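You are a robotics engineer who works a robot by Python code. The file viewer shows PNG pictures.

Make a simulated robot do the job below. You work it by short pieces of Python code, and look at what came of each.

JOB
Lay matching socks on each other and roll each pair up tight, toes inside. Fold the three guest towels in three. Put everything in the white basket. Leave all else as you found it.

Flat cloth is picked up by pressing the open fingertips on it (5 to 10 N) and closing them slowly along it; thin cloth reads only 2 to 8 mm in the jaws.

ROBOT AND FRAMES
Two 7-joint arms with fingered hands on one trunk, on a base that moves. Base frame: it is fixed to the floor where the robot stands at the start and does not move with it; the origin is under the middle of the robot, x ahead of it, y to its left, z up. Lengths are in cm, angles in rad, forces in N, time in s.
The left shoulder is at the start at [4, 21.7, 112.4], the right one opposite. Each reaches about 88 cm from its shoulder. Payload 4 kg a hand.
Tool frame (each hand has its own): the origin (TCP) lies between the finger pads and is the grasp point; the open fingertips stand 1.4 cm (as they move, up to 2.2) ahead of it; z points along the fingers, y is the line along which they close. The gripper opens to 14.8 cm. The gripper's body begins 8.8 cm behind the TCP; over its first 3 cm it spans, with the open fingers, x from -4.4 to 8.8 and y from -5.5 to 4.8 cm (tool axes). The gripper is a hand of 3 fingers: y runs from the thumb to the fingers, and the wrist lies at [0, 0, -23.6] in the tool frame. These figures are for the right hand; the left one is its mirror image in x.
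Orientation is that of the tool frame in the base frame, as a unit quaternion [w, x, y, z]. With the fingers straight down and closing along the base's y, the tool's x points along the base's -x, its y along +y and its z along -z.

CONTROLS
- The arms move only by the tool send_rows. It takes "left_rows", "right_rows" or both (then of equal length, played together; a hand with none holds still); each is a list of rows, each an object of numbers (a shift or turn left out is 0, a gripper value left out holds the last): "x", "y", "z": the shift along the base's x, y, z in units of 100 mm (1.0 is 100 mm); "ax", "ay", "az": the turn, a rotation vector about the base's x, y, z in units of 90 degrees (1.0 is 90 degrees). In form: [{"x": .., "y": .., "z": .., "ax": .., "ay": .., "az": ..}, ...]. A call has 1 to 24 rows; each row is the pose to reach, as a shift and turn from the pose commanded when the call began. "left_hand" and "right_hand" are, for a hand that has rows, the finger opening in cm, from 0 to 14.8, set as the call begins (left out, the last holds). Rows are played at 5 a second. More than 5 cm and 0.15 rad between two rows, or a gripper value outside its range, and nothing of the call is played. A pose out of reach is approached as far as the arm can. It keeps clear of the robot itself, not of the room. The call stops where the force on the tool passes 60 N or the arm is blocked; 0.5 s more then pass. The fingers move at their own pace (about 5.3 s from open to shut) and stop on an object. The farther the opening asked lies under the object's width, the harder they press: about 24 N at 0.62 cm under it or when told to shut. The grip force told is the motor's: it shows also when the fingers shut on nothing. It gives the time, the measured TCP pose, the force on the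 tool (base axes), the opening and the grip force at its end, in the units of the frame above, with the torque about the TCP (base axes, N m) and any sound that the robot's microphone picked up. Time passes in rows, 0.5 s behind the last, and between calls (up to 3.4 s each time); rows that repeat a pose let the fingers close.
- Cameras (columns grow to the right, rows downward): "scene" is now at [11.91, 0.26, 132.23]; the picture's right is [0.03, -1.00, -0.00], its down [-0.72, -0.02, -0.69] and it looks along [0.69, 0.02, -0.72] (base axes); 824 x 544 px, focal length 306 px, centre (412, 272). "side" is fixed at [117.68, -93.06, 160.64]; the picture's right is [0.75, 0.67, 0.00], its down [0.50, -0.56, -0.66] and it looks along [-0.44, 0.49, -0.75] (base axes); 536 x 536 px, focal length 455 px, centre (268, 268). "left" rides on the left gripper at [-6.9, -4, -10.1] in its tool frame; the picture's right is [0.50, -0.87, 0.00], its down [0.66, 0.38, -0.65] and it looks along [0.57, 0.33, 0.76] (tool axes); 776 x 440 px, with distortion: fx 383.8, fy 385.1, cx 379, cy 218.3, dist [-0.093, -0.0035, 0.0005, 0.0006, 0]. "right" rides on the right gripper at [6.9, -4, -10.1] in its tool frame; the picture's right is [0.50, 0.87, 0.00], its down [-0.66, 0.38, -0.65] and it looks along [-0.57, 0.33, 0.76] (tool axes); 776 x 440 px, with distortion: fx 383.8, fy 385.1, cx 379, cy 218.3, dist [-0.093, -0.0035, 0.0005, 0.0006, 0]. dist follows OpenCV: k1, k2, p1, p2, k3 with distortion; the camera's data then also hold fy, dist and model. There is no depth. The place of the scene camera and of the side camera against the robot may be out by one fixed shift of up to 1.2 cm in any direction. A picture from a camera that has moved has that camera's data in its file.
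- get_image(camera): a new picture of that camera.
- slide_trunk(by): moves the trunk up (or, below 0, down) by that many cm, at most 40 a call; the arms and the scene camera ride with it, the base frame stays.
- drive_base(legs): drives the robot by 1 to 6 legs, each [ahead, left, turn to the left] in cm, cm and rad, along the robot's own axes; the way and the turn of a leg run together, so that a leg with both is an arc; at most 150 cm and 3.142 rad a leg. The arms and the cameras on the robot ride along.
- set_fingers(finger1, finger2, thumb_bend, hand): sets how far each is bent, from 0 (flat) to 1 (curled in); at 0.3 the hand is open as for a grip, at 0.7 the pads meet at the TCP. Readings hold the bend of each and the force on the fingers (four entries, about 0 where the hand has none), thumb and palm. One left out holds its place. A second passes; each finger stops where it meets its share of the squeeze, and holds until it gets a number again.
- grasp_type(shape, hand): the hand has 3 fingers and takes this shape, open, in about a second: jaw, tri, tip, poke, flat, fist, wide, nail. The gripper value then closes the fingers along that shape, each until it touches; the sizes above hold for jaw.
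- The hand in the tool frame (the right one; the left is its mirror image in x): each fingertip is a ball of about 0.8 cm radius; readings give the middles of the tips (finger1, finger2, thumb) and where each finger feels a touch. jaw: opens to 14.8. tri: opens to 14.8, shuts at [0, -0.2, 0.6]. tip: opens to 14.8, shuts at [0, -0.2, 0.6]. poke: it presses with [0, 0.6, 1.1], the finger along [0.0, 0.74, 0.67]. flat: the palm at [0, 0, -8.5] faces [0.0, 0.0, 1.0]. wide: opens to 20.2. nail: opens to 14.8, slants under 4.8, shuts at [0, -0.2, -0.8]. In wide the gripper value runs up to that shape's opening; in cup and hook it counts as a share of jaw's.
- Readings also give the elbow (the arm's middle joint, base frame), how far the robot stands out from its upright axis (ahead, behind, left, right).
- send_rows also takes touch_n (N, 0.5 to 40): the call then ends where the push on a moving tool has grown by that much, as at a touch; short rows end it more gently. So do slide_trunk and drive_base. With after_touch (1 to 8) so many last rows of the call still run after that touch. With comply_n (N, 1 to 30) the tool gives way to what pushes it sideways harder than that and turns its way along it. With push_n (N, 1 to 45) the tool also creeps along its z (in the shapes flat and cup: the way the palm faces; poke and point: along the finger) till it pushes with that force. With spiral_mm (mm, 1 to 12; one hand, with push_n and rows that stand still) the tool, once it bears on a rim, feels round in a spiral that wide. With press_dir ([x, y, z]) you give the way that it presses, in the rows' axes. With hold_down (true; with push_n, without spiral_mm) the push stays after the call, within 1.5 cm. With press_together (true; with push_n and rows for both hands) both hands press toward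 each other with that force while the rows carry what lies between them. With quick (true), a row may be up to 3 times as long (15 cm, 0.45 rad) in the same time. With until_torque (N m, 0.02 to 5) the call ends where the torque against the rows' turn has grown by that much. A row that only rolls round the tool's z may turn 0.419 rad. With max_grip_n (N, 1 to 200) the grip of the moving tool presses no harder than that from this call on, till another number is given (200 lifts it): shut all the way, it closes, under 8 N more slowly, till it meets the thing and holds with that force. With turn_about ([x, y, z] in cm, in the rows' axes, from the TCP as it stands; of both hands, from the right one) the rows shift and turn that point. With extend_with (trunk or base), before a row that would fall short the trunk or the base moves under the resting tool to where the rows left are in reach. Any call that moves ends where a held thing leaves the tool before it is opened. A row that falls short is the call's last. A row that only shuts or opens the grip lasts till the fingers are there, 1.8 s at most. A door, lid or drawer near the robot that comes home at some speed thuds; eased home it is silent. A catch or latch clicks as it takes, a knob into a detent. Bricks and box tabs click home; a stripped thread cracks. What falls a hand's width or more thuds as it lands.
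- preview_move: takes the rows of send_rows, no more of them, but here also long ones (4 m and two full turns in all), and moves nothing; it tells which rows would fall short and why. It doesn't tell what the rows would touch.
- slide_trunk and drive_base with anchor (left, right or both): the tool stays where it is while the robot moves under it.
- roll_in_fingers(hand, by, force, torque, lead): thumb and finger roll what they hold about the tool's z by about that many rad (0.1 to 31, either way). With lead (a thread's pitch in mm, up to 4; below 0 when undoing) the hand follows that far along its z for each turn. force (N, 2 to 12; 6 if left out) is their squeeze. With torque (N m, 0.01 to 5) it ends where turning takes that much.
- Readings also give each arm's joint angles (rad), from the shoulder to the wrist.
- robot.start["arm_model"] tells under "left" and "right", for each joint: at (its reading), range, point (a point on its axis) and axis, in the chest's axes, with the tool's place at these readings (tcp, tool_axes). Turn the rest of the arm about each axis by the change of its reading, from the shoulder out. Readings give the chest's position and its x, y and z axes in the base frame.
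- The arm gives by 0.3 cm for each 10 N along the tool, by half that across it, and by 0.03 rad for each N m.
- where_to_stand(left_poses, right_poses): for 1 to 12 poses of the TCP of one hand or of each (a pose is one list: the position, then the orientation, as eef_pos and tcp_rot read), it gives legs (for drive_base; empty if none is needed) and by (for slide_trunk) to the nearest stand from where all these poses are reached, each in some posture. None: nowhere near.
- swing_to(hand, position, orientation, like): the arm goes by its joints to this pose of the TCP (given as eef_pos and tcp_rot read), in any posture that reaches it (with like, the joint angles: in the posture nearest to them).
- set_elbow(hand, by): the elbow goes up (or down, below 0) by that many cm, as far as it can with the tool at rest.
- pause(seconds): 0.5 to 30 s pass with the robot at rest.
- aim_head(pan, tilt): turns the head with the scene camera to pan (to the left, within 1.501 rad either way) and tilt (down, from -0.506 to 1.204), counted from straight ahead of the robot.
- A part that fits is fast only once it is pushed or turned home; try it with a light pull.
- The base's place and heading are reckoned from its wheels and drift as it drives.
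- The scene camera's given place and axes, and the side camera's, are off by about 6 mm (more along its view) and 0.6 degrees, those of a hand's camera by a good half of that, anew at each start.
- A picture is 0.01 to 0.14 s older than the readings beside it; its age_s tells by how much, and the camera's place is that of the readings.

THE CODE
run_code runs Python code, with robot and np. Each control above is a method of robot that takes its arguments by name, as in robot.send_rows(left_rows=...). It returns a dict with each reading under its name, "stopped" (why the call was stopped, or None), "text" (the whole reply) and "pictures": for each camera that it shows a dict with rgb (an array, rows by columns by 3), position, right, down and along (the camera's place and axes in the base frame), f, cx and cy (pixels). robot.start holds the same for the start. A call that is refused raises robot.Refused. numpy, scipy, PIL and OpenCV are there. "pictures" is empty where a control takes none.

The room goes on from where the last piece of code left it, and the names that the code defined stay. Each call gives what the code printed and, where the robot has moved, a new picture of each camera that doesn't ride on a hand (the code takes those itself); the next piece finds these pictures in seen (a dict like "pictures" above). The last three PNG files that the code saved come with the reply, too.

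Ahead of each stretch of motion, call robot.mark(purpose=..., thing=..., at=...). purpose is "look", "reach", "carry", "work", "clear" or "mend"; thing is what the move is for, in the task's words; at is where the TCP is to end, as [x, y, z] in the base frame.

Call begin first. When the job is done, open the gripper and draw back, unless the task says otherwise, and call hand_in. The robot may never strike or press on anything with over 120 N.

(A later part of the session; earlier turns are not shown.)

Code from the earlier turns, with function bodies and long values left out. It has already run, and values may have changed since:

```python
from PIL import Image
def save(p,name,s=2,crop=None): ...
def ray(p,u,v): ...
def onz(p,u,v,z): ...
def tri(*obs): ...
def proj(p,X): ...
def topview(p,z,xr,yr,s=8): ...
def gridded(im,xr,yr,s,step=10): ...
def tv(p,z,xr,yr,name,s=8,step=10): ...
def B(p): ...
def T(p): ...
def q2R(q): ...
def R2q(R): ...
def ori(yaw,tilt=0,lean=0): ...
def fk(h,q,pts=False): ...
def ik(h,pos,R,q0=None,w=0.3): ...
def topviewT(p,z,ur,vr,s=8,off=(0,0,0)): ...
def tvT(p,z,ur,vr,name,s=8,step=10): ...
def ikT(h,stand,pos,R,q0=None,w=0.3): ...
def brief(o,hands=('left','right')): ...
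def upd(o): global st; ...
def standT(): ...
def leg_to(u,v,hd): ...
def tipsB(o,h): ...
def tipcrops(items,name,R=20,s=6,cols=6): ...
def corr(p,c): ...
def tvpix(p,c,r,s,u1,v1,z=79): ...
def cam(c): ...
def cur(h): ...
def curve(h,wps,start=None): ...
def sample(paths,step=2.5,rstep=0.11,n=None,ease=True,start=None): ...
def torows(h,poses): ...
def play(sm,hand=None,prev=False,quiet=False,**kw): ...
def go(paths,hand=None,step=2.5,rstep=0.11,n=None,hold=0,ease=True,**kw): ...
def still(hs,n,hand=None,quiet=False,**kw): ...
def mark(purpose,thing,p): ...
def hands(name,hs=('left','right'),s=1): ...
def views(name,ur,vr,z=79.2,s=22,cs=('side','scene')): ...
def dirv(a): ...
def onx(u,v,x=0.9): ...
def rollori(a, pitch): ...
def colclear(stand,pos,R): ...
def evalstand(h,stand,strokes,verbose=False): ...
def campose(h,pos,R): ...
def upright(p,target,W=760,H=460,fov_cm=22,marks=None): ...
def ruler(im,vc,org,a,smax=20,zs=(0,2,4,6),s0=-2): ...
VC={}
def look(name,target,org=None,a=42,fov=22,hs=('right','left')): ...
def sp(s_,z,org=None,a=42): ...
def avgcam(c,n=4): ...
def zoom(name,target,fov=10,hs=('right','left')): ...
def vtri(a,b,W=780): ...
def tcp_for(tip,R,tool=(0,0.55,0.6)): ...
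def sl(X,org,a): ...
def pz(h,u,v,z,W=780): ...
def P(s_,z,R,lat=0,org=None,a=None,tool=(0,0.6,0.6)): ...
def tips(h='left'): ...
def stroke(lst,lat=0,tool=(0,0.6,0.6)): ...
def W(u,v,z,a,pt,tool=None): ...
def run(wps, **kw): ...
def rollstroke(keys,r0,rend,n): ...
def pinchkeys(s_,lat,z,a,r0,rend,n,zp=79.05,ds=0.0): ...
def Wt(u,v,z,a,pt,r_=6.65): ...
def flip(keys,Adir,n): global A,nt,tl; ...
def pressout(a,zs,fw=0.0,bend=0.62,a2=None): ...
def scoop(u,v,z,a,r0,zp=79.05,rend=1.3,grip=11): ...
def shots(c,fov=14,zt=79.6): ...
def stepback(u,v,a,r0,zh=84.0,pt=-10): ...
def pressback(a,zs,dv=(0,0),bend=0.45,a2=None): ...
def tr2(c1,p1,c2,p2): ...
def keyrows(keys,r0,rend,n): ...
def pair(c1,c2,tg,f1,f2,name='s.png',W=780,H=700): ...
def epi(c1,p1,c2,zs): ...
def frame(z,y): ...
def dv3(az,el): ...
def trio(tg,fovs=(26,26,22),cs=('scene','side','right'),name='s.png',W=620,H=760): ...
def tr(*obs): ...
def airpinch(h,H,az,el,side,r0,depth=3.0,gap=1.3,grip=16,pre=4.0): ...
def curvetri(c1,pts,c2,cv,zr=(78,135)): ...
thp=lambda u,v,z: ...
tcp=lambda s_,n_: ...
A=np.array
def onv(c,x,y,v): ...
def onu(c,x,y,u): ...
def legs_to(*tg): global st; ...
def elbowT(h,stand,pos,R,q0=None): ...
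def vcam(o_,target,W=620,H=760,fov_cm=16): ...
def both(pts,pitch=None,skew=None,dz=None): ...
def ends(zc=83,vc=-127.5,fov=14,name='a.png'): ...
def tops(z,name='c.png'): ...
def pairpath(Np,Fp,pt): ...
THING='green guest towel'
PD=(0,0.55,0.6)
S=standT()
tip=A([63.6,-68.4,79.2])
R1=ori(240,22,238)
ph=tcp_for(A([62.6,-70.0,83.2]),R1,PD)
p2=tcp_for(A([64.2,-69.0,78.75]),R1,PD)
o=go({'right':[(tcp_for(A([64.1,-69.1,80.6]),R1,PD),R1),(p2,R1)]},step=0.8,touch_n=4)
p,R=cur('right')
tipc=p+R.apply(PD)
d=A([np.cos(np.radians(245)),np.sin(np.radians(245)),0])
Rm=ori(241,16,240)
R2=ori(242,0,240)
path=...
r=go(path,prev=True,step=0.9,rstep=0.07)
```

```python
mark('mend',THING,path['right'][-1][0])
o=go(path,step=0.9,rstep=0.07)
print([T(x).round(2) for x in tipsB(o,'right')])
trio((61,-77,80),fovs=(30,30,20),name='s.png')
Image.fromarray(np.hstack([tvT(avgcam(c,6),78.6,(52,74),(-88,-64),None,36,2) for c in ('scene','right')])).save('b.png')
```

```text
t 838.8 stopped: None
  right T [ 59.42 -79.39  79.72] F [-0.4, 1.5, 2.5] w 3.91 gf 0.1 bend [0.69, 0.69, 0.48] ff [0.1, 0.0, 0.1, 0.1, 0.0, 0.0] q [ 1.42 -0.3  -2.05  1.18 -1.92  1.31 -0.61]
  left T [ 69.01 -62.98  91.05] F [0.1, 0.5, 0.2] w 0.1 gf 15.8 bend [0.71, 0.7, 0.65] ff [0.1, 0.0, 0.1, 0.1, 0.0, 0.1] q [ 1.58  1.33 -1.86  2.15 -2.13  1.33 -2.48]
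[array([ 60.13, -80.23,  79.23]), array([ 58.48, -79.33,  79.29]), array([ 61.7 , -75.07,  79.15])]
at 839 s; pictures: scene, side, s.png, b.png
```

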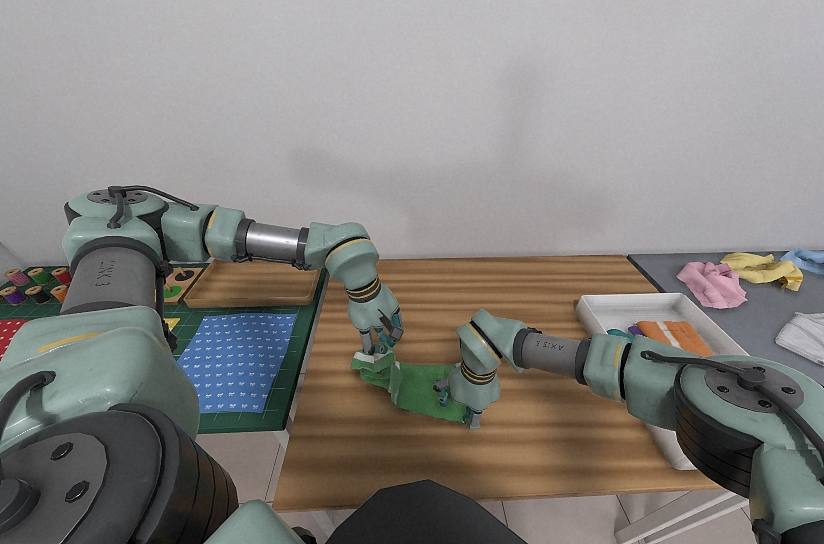

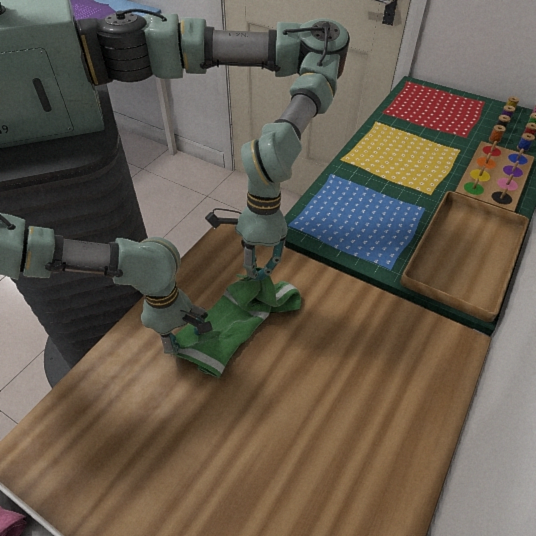

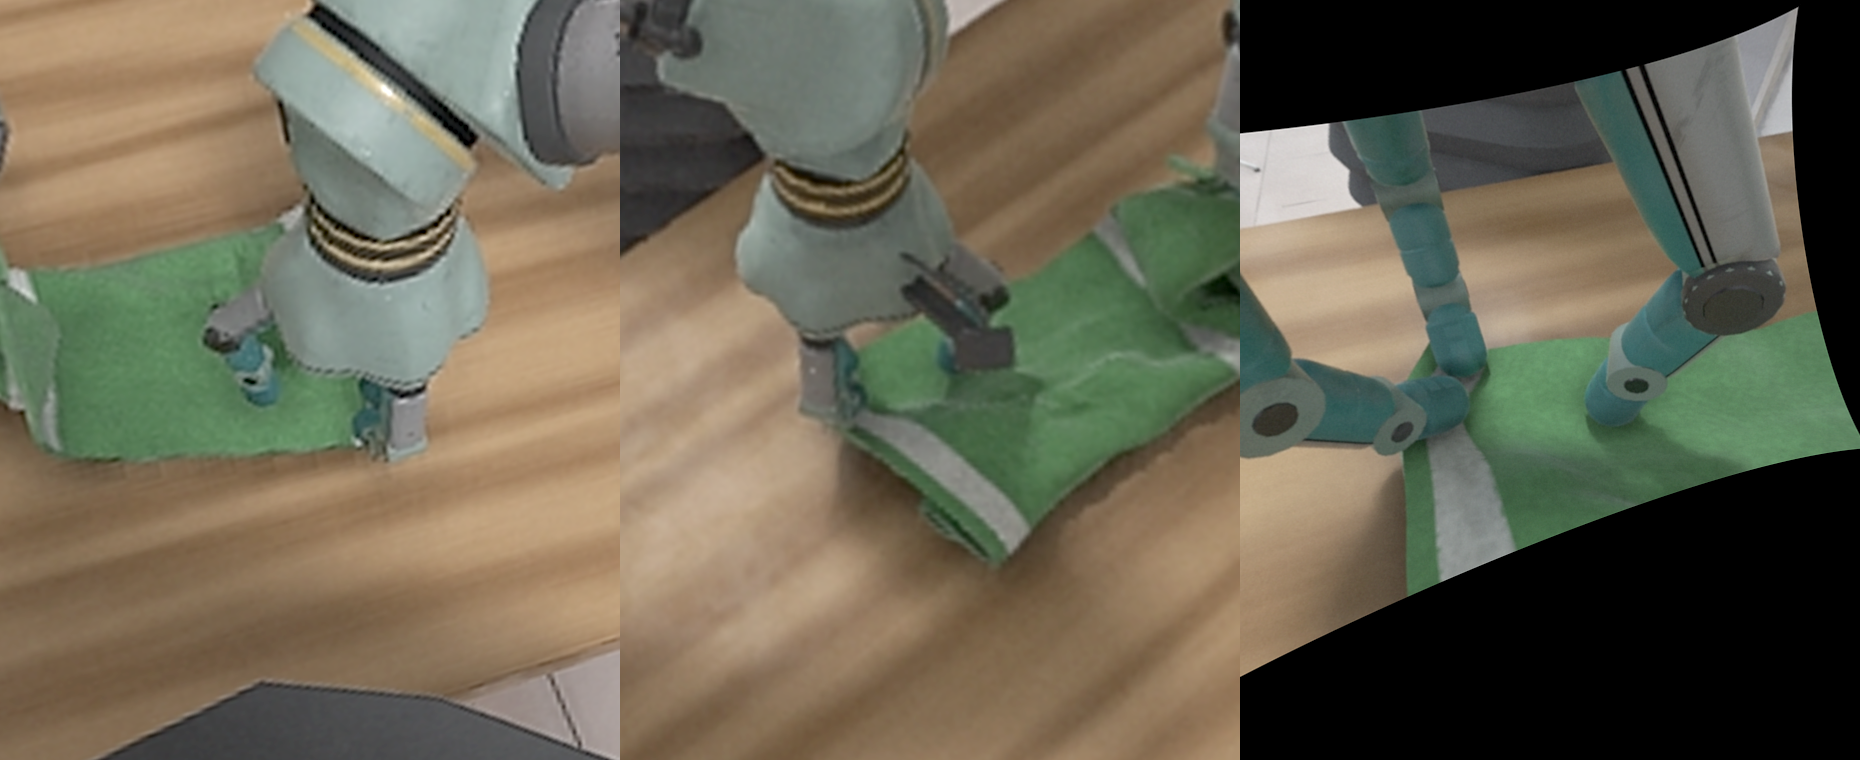

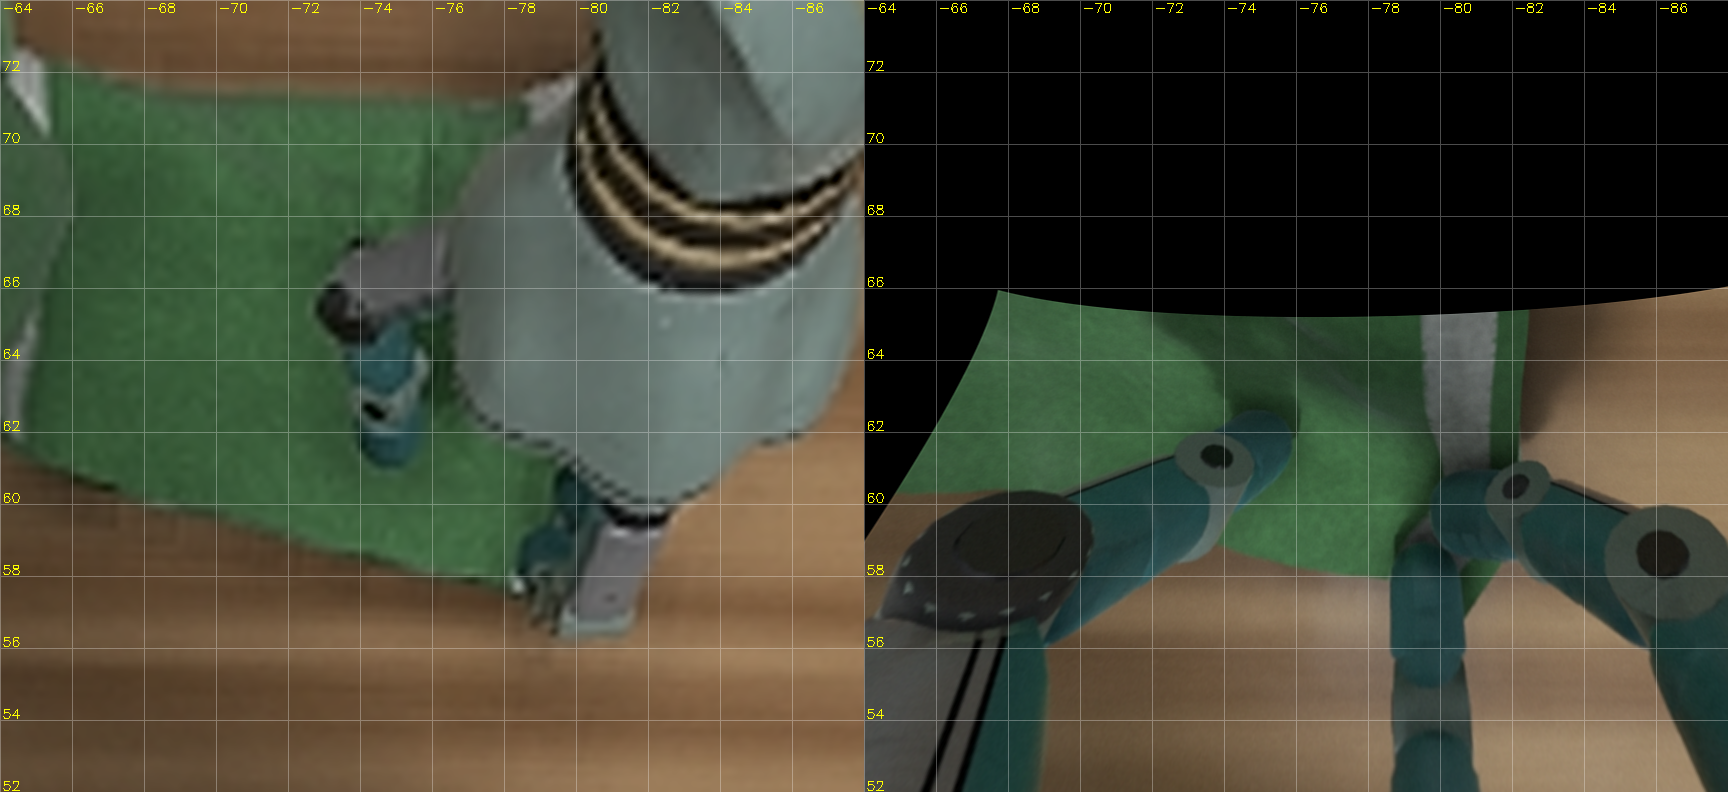

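```python
mark('mend',THING,cur('right')[0])
o=still(('right',),3,push_n=7)
print(o['right_fingertips'],[T(x).round(2) for x in tipsB(o,'right')])
o=still(('right',),14,hand={'right':0},push_n=7,max_grip_n=16)
print([T(x).round(2) for x in tipsB(o,'right')])
zoom('a.png',(59.6,-79,79.5),fov=12,hs=('right','scene'))
```

```text
t 839.8 stopped: None
  right T [ 59.4  -79.41  79.66] F [-0.7, 1.0, 6.7] w 3.88 gf 0.1 bend [0.69, 0.69, 0.48] ff [0.1, 0.0, 0.0, 0.1, 0.0, 0.0] q [ 1.42 -0.3  -2.05  1.18 -1.92  1.31 -0.61]
[[1.02, 0.41, 0.49], [-0.86, 0.39, 0.43], [-0.03, -4.88, 0.58]] [array([ 60.11, -80.25,  79.18]), array([ 58.46, -79.35,  79.22]), array([ 61.68, -75.09,  79.08])]
t 845.1 stopped: None
  right T [ 59.47 -79.47  79.6 ] F [-1.3, 0.1, 6.8] w 1.29 gf 15.9 bend [0.71, 0.73, 0.63] ff [0.0, 0.0, 0.0, 0.0, 0.0, 0.0] q [ 1.42 -0.3  -2.05  1.17 -1.91  1.31 -0.63]
[array([ 59.88, -79.94,  79.14]), array([ 59.28, -79.25,  79.21]), array([ 60.28, -77.87,  79.08])]
at 845 s; pictures: scene, side, a.png
```

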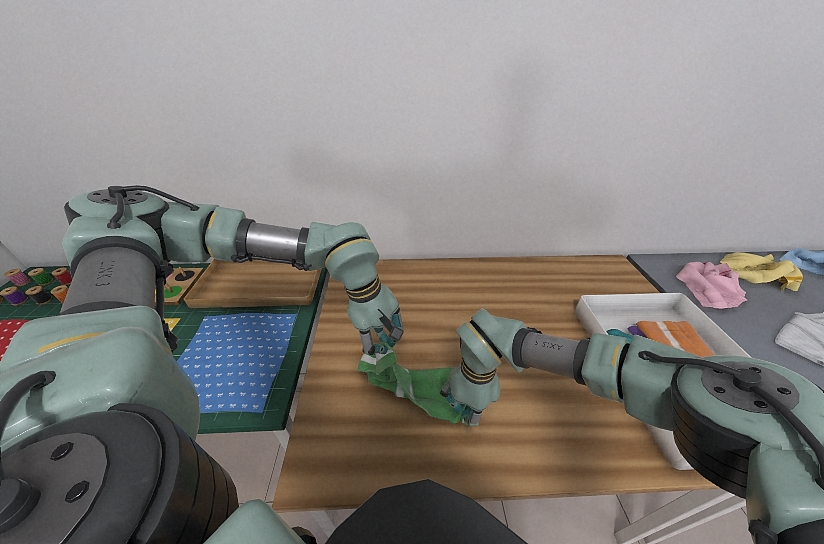

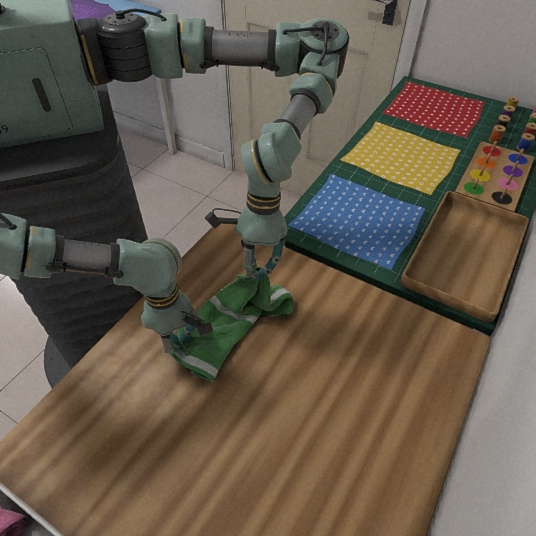

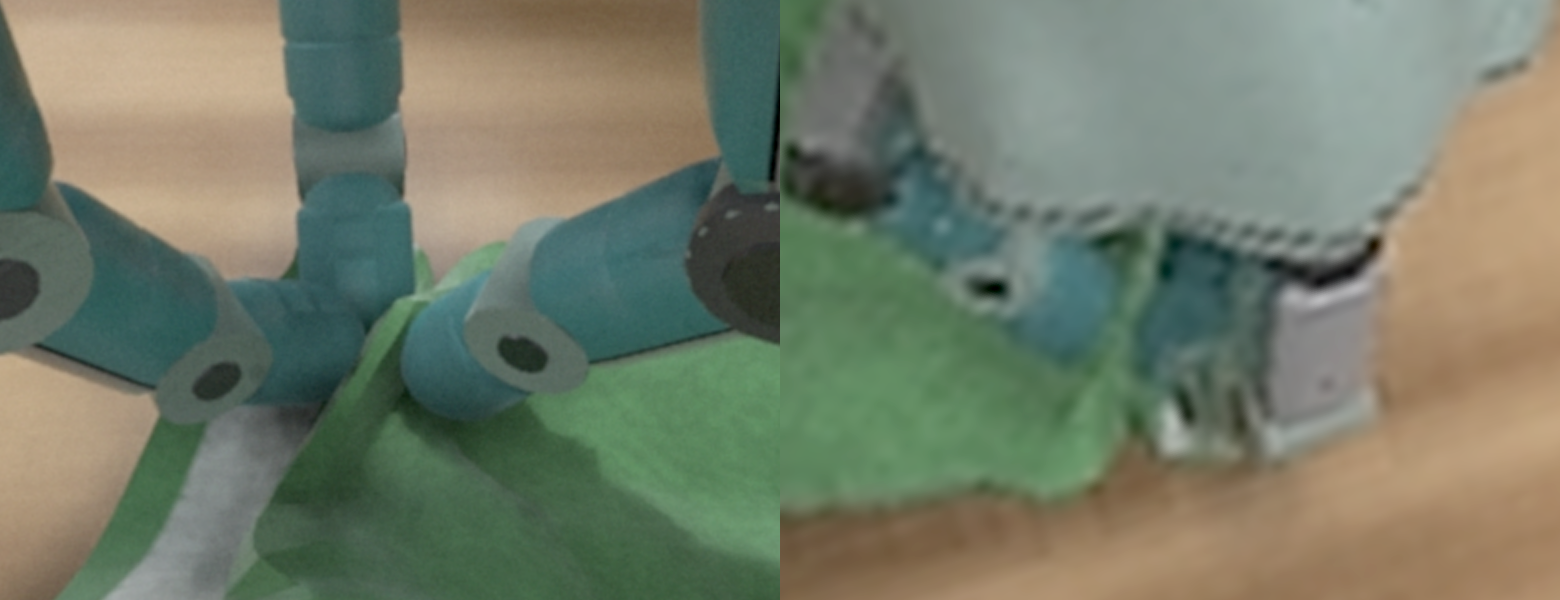

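```python
p,R=cur('right')
path={'left':[(A([69,-63.3,92]),ori(-28,12,100)),(A([68.5,-65.5,97]),ori(-28,11,120)),(A([69.5,-69,103]),ori(-30,9,150)),(A([72,-72,107.5]),ori(-32,8,180))],
      'right':[(p+A([0,-0.2,2.5]),R),(A([61.5,-85,91.5]),ori(246,7,215)),(A([66,-91.5,101]),ori(251,16,200)),(A([72,-95.5,107.5]),ori(255,24,190))]}
sm=sample(path,1.6,0.11);print([round(float(np.linalg.norm(a[0]-b[0])),1) for a,b in zip(sm['left'],sm['right'])])
r=go(path,prev=True,step=1.6)
if 'every row is in reach' in r['text']:
    mark('work',THING,path['right'][-1][0])
    go(path,step=1.6)
    trio((72,-84,96),fovs=(50,50,40),name='s.png')
```

```text
[21.9, 21.5, 21.1, 20.9, 20.9, 20.9, 21.0, 21.2, 21.4, 21.5, 21.7, 21.9, 22.1, 22.3, 22.5, 22.7, 22.8, 23.0, 23.1, 23.2, 23.3, 23.4, 23.5, 23.5]
24 rows; every row is in reach
left fingertips at the last pose, as now bent (base frame): [[84.0, -58.1, 106.7], [84.5, -57.2, 106.7], [82.4, -57.1, 106.7]]
right fingertips at the last pose, as now bent (base frame): [[88.9, -81.0, 107.0], [88.0, -80.6, 106.8], [88.4, -78.9, 107.1]]
t 850.4 stopped: None
  left T [ 72.   -72.04 107.48] F [-0.5, -0.1, -0.3] w 0.1 gf 15.9 bend [0.71, 0.69, 0.65] ff [0.0, 0.1, 0.0, 0.1, 0.0, 0.0] q [ 1.99  0.93 -1.84  1.93 -2.07  1.9  -2.67]
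  right T [ 72.   -95.44 107.18] F [-1.2, 0.6, -2.7] w 1.22 gf 16.1 bend [0.71, 0.73, 0.63] ff [0.0, 0.0, 0.0, 0.0, 0.1, 0.0] q [ 1.81 -0.01 -1.78  1.09 -1.73  1.29 -1.25]
at 851 s; pictures: scene, side, s.png
```

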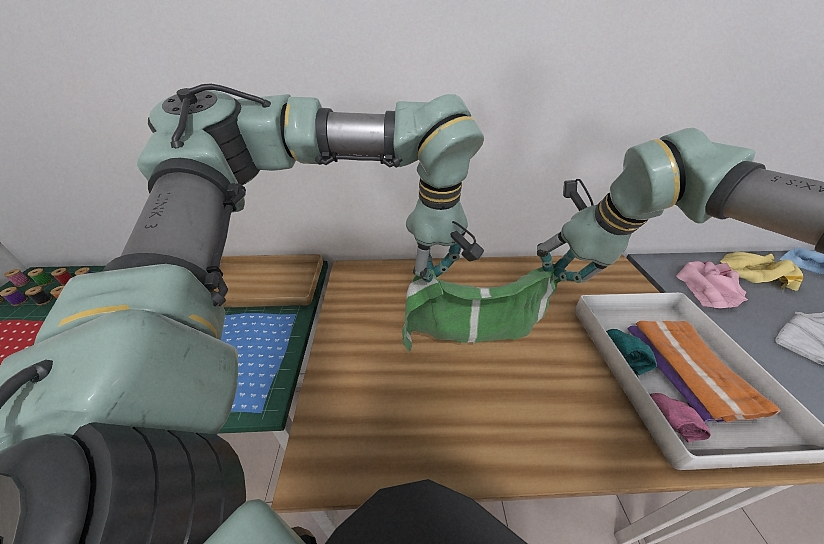

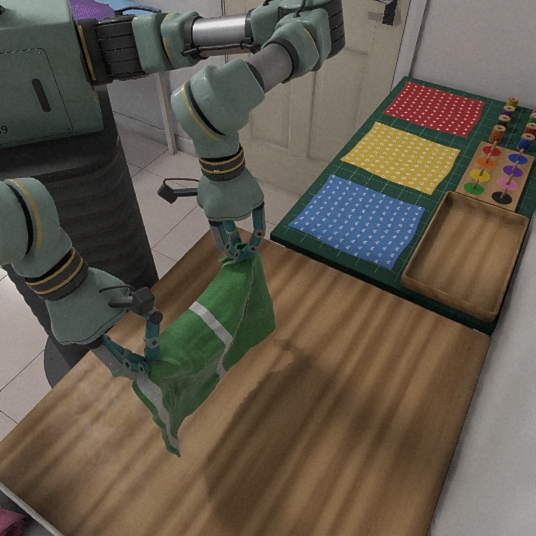

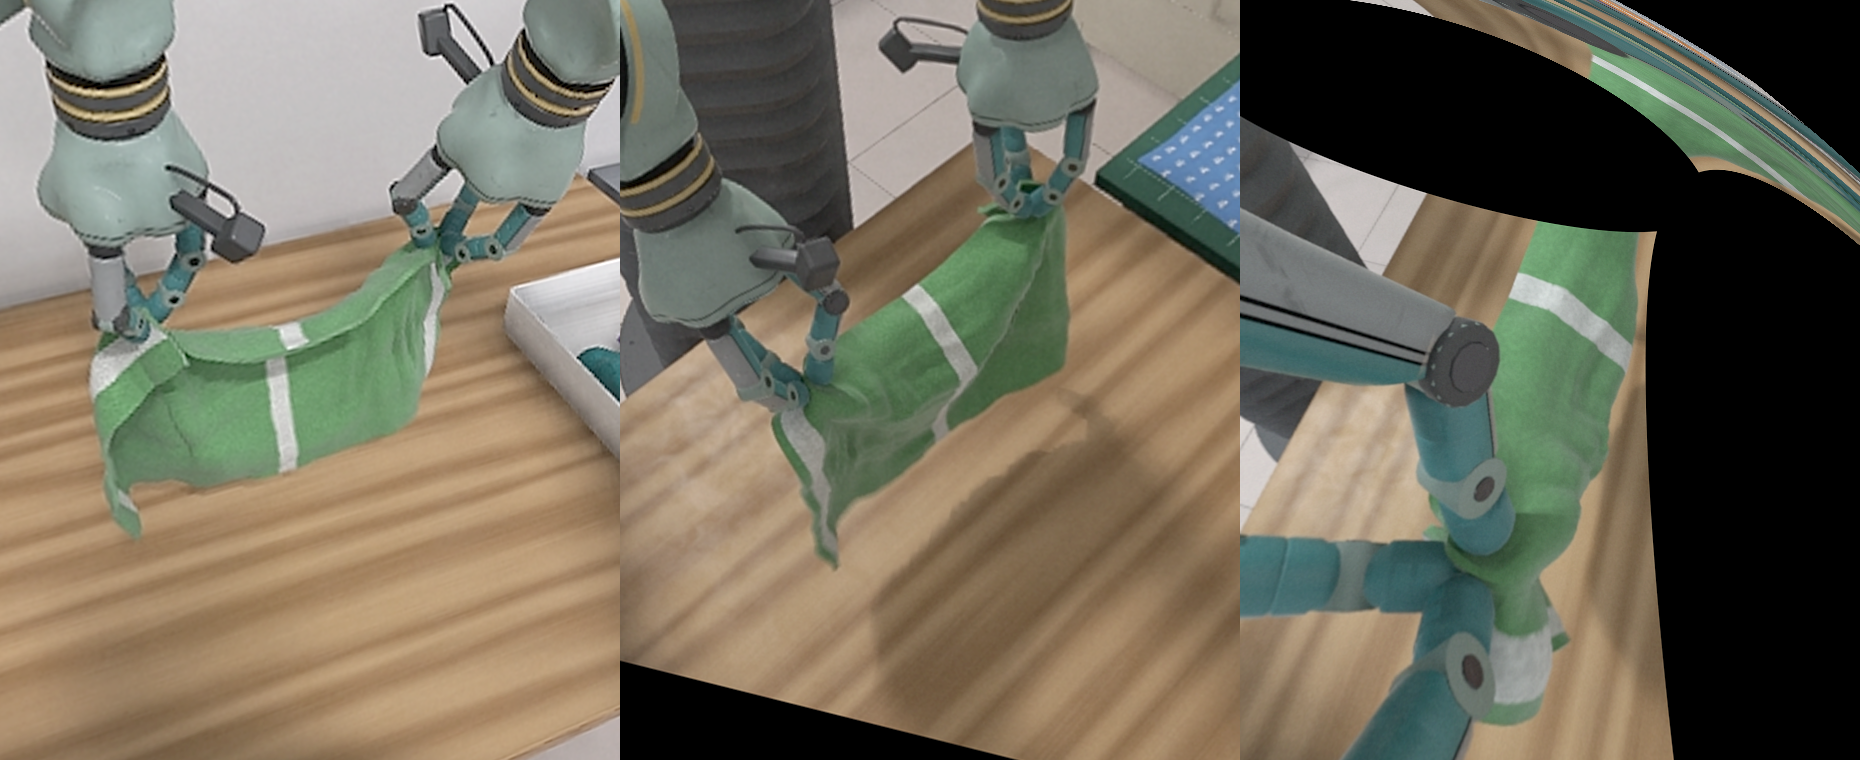

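```python
trio((72,-83,95),fovs=(44,44,30),cs=('scene','side','left'),name='s.png')
save(avgcam('left'),'a.png',2)
```

```text
at 852 s; pictures: s.png, a.png
```

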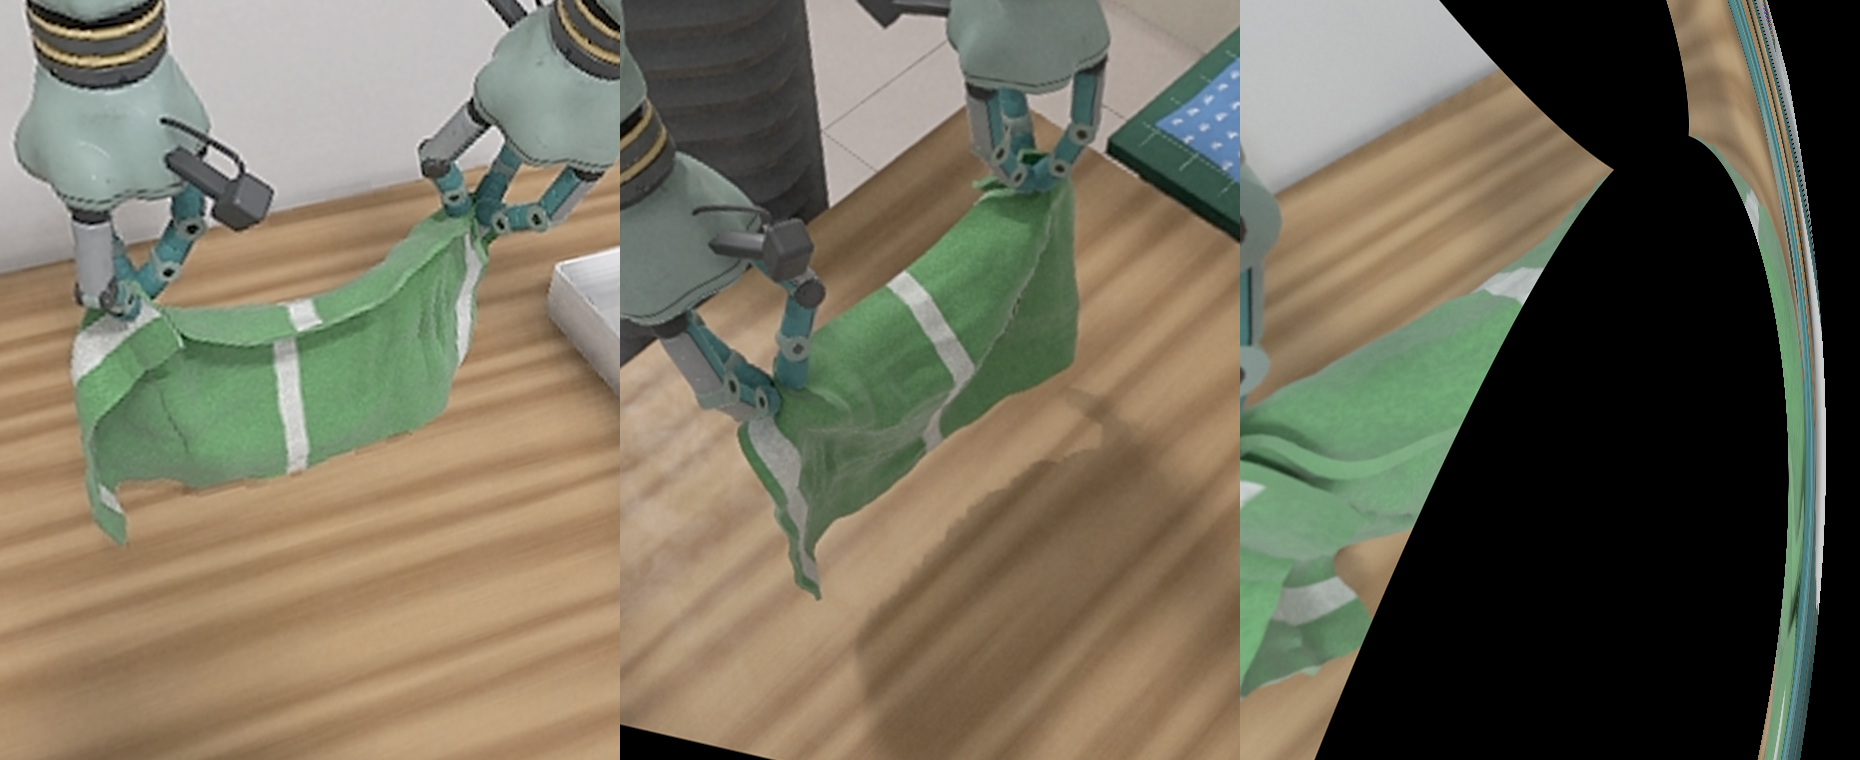

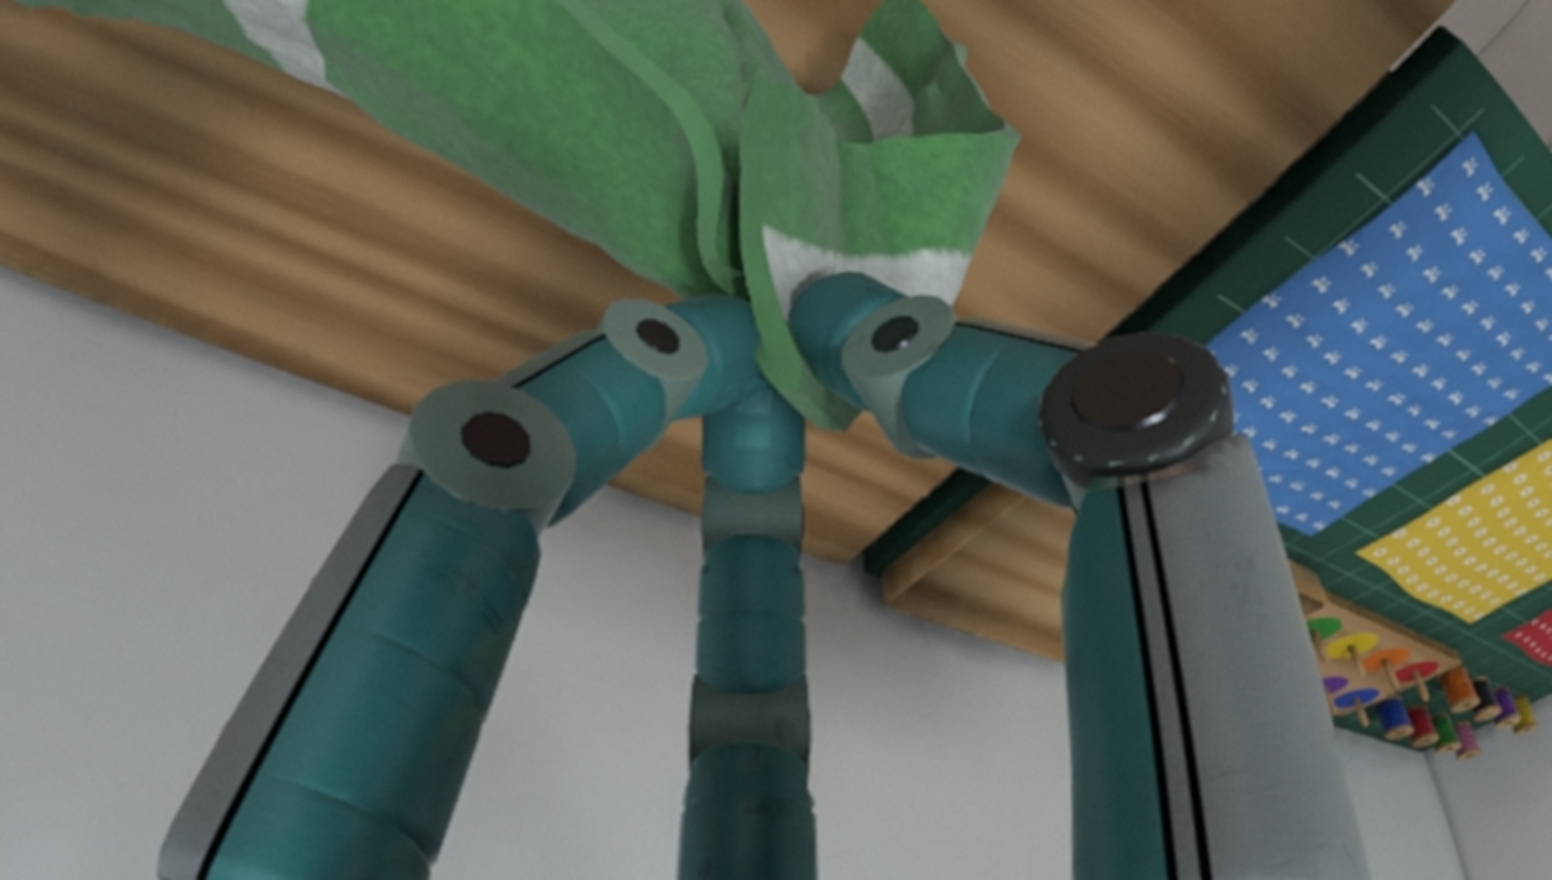

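```python
print('mid bottom',tr(('scene',297,473),('side',932-620,450)))
print('mid top',tr(('scene',307,330),('side',897-620,278)))
print('D',tr(('scene',447,402),('side',818-620,600)))
print('bottom',curvetri('scene',[(120,482),(180,485),(240,482),(350,448),(410,430),(440,412)],'side',[(1075-620,360),(1030-620,385),(980-620,415),(932-620,450),(880-620,492),(835-620,525),(815-620,550),(818-620,600)],zr=(78,100)))
pl=avgcam('left');VC['lraw']=pl
print('H',tr(('scene',126,545),('lraw',452,-5)))
print('H stripe',tr(('scene',118,505),('lraw',428,28)))
print('hem mid',tr(('scene',80,385),('lraw',508,66)))
```

```text
mid bottom (array([ 72.25, -82.43,  84.23]), array([0.43, 0.43]))
mid top (array([ 68.54, -81.95, 103.03]), array([0.43, 0.43]))
D (array([ 74.91, -97.14,  84.28]), array([0.57, 0.57]))
bottom [([75.4, -68.7, 85.6], 6.0), ([74.0, -73.0, 84.9], 0.4), ([72.9, -77.5, 84.7], 0.2), ([72.3, -86.5, 85.6], 0.2), ([72.0, -91.6, 86.1], 0.1), ([72.3, -94.3, 86.9], 0.1)]
H (array([ 70.78, -67.85,  83.93]), array([0.01, 0.01]))
H stripe (array([ 73.66, -68.19,  85.03]), array([0.14, 0.14]))
hem mid (array([ 68.44, -68.21, 102.7 ]), array([0.95, 0.95]))
at 852 s; pictures: none, as the robot has not moved
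```

```python
path={'left':[(A([74.5,-67.5,103.2]),ori(-40,10,170)),(A([74.2,-68,101.0]),ori(-44,10,170)),(A([72.3,-73.5,100.2]),ori(-50,9,170))],
      'right':[(A([74,-92,105.3]),ori(256,25,190)),(A([73.8,-92.7,104.0]),ori(257,25,190)),(A([72.2,-98.3,102.8]),ori(258,25,188))]}
r=go(path,prev=True,step=1.0)
if 'every row is in reach' in r['text']:
    mark('work',THING,path['right'][-1][0])
    go(path,step=1.0)
    trio((72,-84,90),fovs=(48,48,30),cs=('scene','side','left'),name='s.png')
```

```text
17 rows; every row is in reach
left fingertips at the last pose, as now bent (base frame): [[84.4, -59.5, 99.5], [85.2, -58.8, 99.4], [83.3, -58.0, 99.4]]
right fingertips at the last pose, as now bent (base frame): [[89.5, -83.6, 102.7], [88.6, -83.4, 102.4], [89.0, -81.6, 102.7]]
t 855.5 stopped: None
  left T [ 72.32 -73.49 100.23] F [-0.3, 0.8, -0.2] w 0.1 gf 16.0 bend [0.71, 0.69, 0.65] ff [0.1, 0.0, 0.0, 0.1, 0.0, 0.1] q [ 1.84  0.92 -1.88  1.96 -2.14  1.69 -2.83]
  right T [ 72.17 -98.28 102.83] F [-1.0, 1.9, -2.0] w 1.22 gf 16.1 bend [0.71, 0.73, 0.63] ff [0.0, 0.0, 0.0, 0.0, 0.0, 0.0] q [ 1.73  0.03 -1.8   1.09 -1.75  1.19 -1.3 ]
at 856 s; pictures: scene, side, s.png
```

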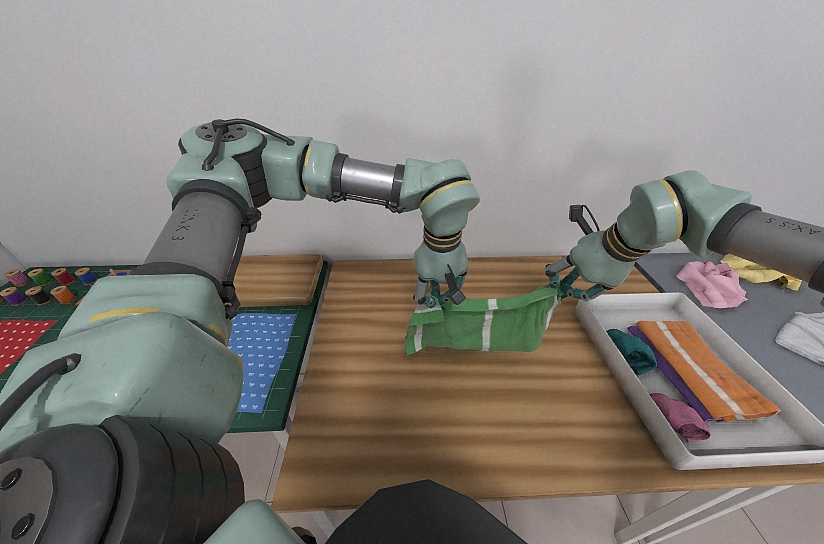

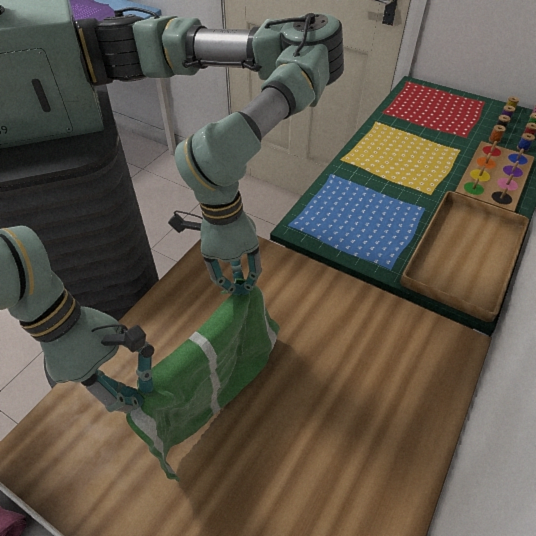

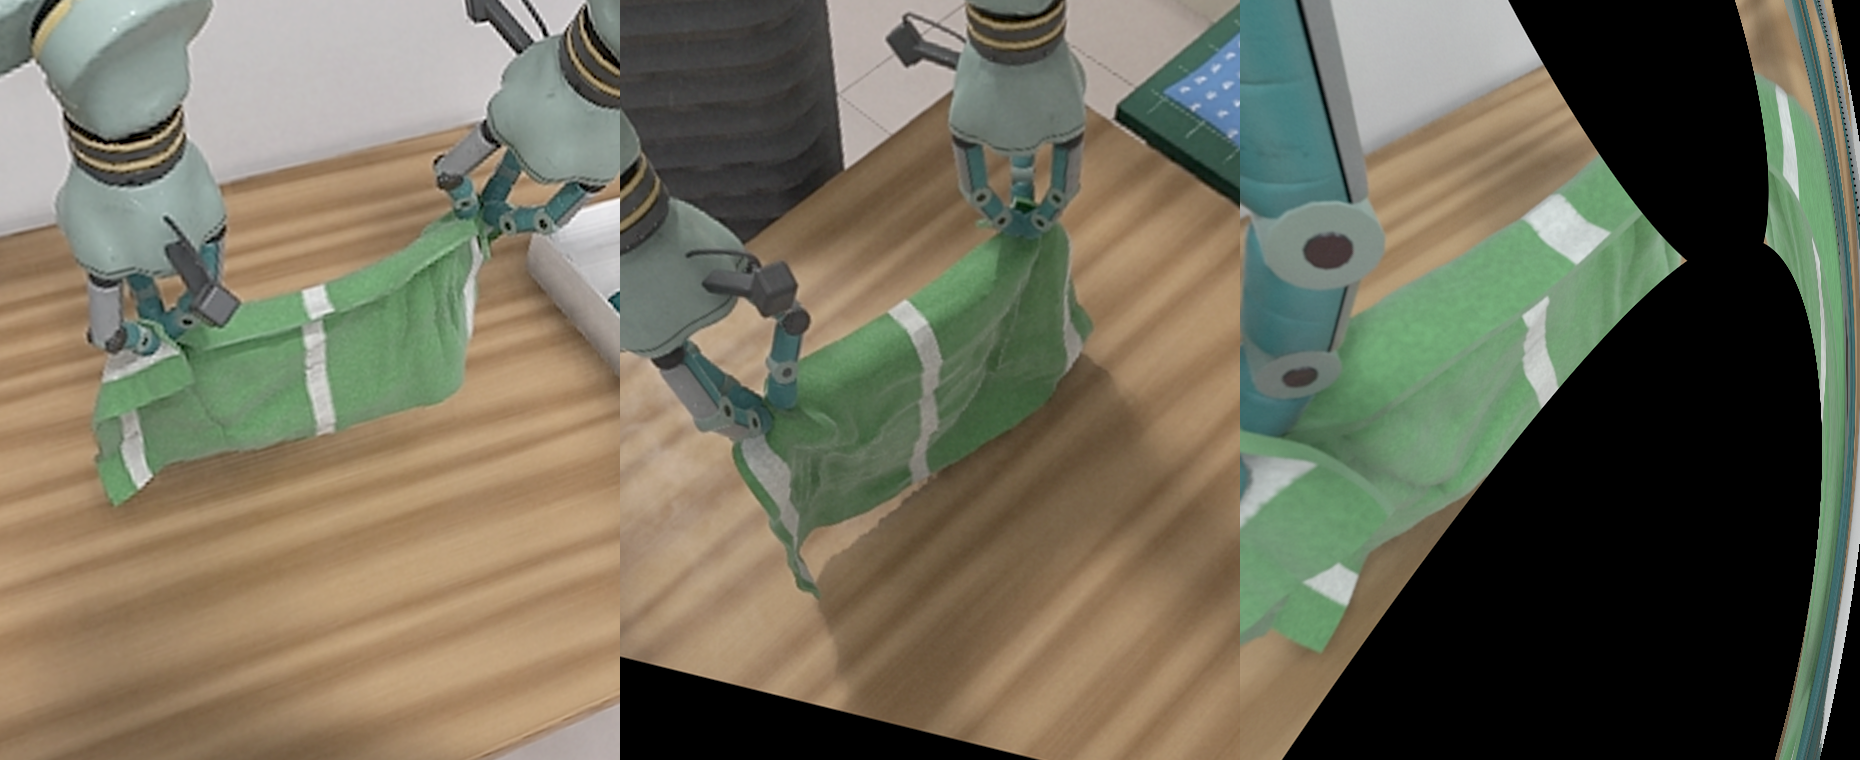

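```python
path={'left':[(A([67.5,-74.3,99.8]),ori(-55,7,170)),(A([61.5,-74.3,96.6]),ori(-62,3,180))],
      'right':[(A([67.5,-99.2,100.6]),ori(258,20,188)),(A([61.5,-99.2,96.6]),ori(258,12,188))]}
r=go(path,prev=True,step=1.1)
if 'every row is in reach' in r['text']:
    mark('work',THING,path['right'][-1][0])
    go(path,step=1.1)
    trio((68,-86,85),fovs=(50,50,36),cs=('scene','side','right'),name='s.png')
    views('a.png',(46,82),(-110,-60),78.4,19)
```

```text
13 rows; every row is in reach
left fingertips at the last pose, as now bent (base frame): [[73.8, -62.2, 95.9], [74.6, -61.7, 95.7], [73.0, -60.5, 95.9]]
right fingertips at the last pose, as now bent (base frame): [[79.2, -86.5, 96.4], [78.2, -86.3, 96.2], [78.6, -84.5, 96.3]]
t 859.0 stopped: None
  left T [ 61.46 -74.33  96.57] F [-0.9, 0.5, -0.1] w 0.1 gf 16.0 bend [0.71, 0.69, 0.65] ff [0.1, 0.0, 0.0, 0.0, 0.1, 0.0] q [ 1.75  0.83 -1.87  2.19 -2.12  1.67 -2.7 ]
  right T [ 61.46 -99.23  96.69] F [-0.7, 0.0, -0.5] w 1.22 gf 16.3 bend [0.71, 0.72, 0.63] ff [0.1, 0.0, 0.0, 0.1, 0.0, 0.0] q [ 1.74  0.17 -1.92  1.43 -1.8   1.28 -1.16]
at 859 s; pictures: scene, side, s.png, a.png
```

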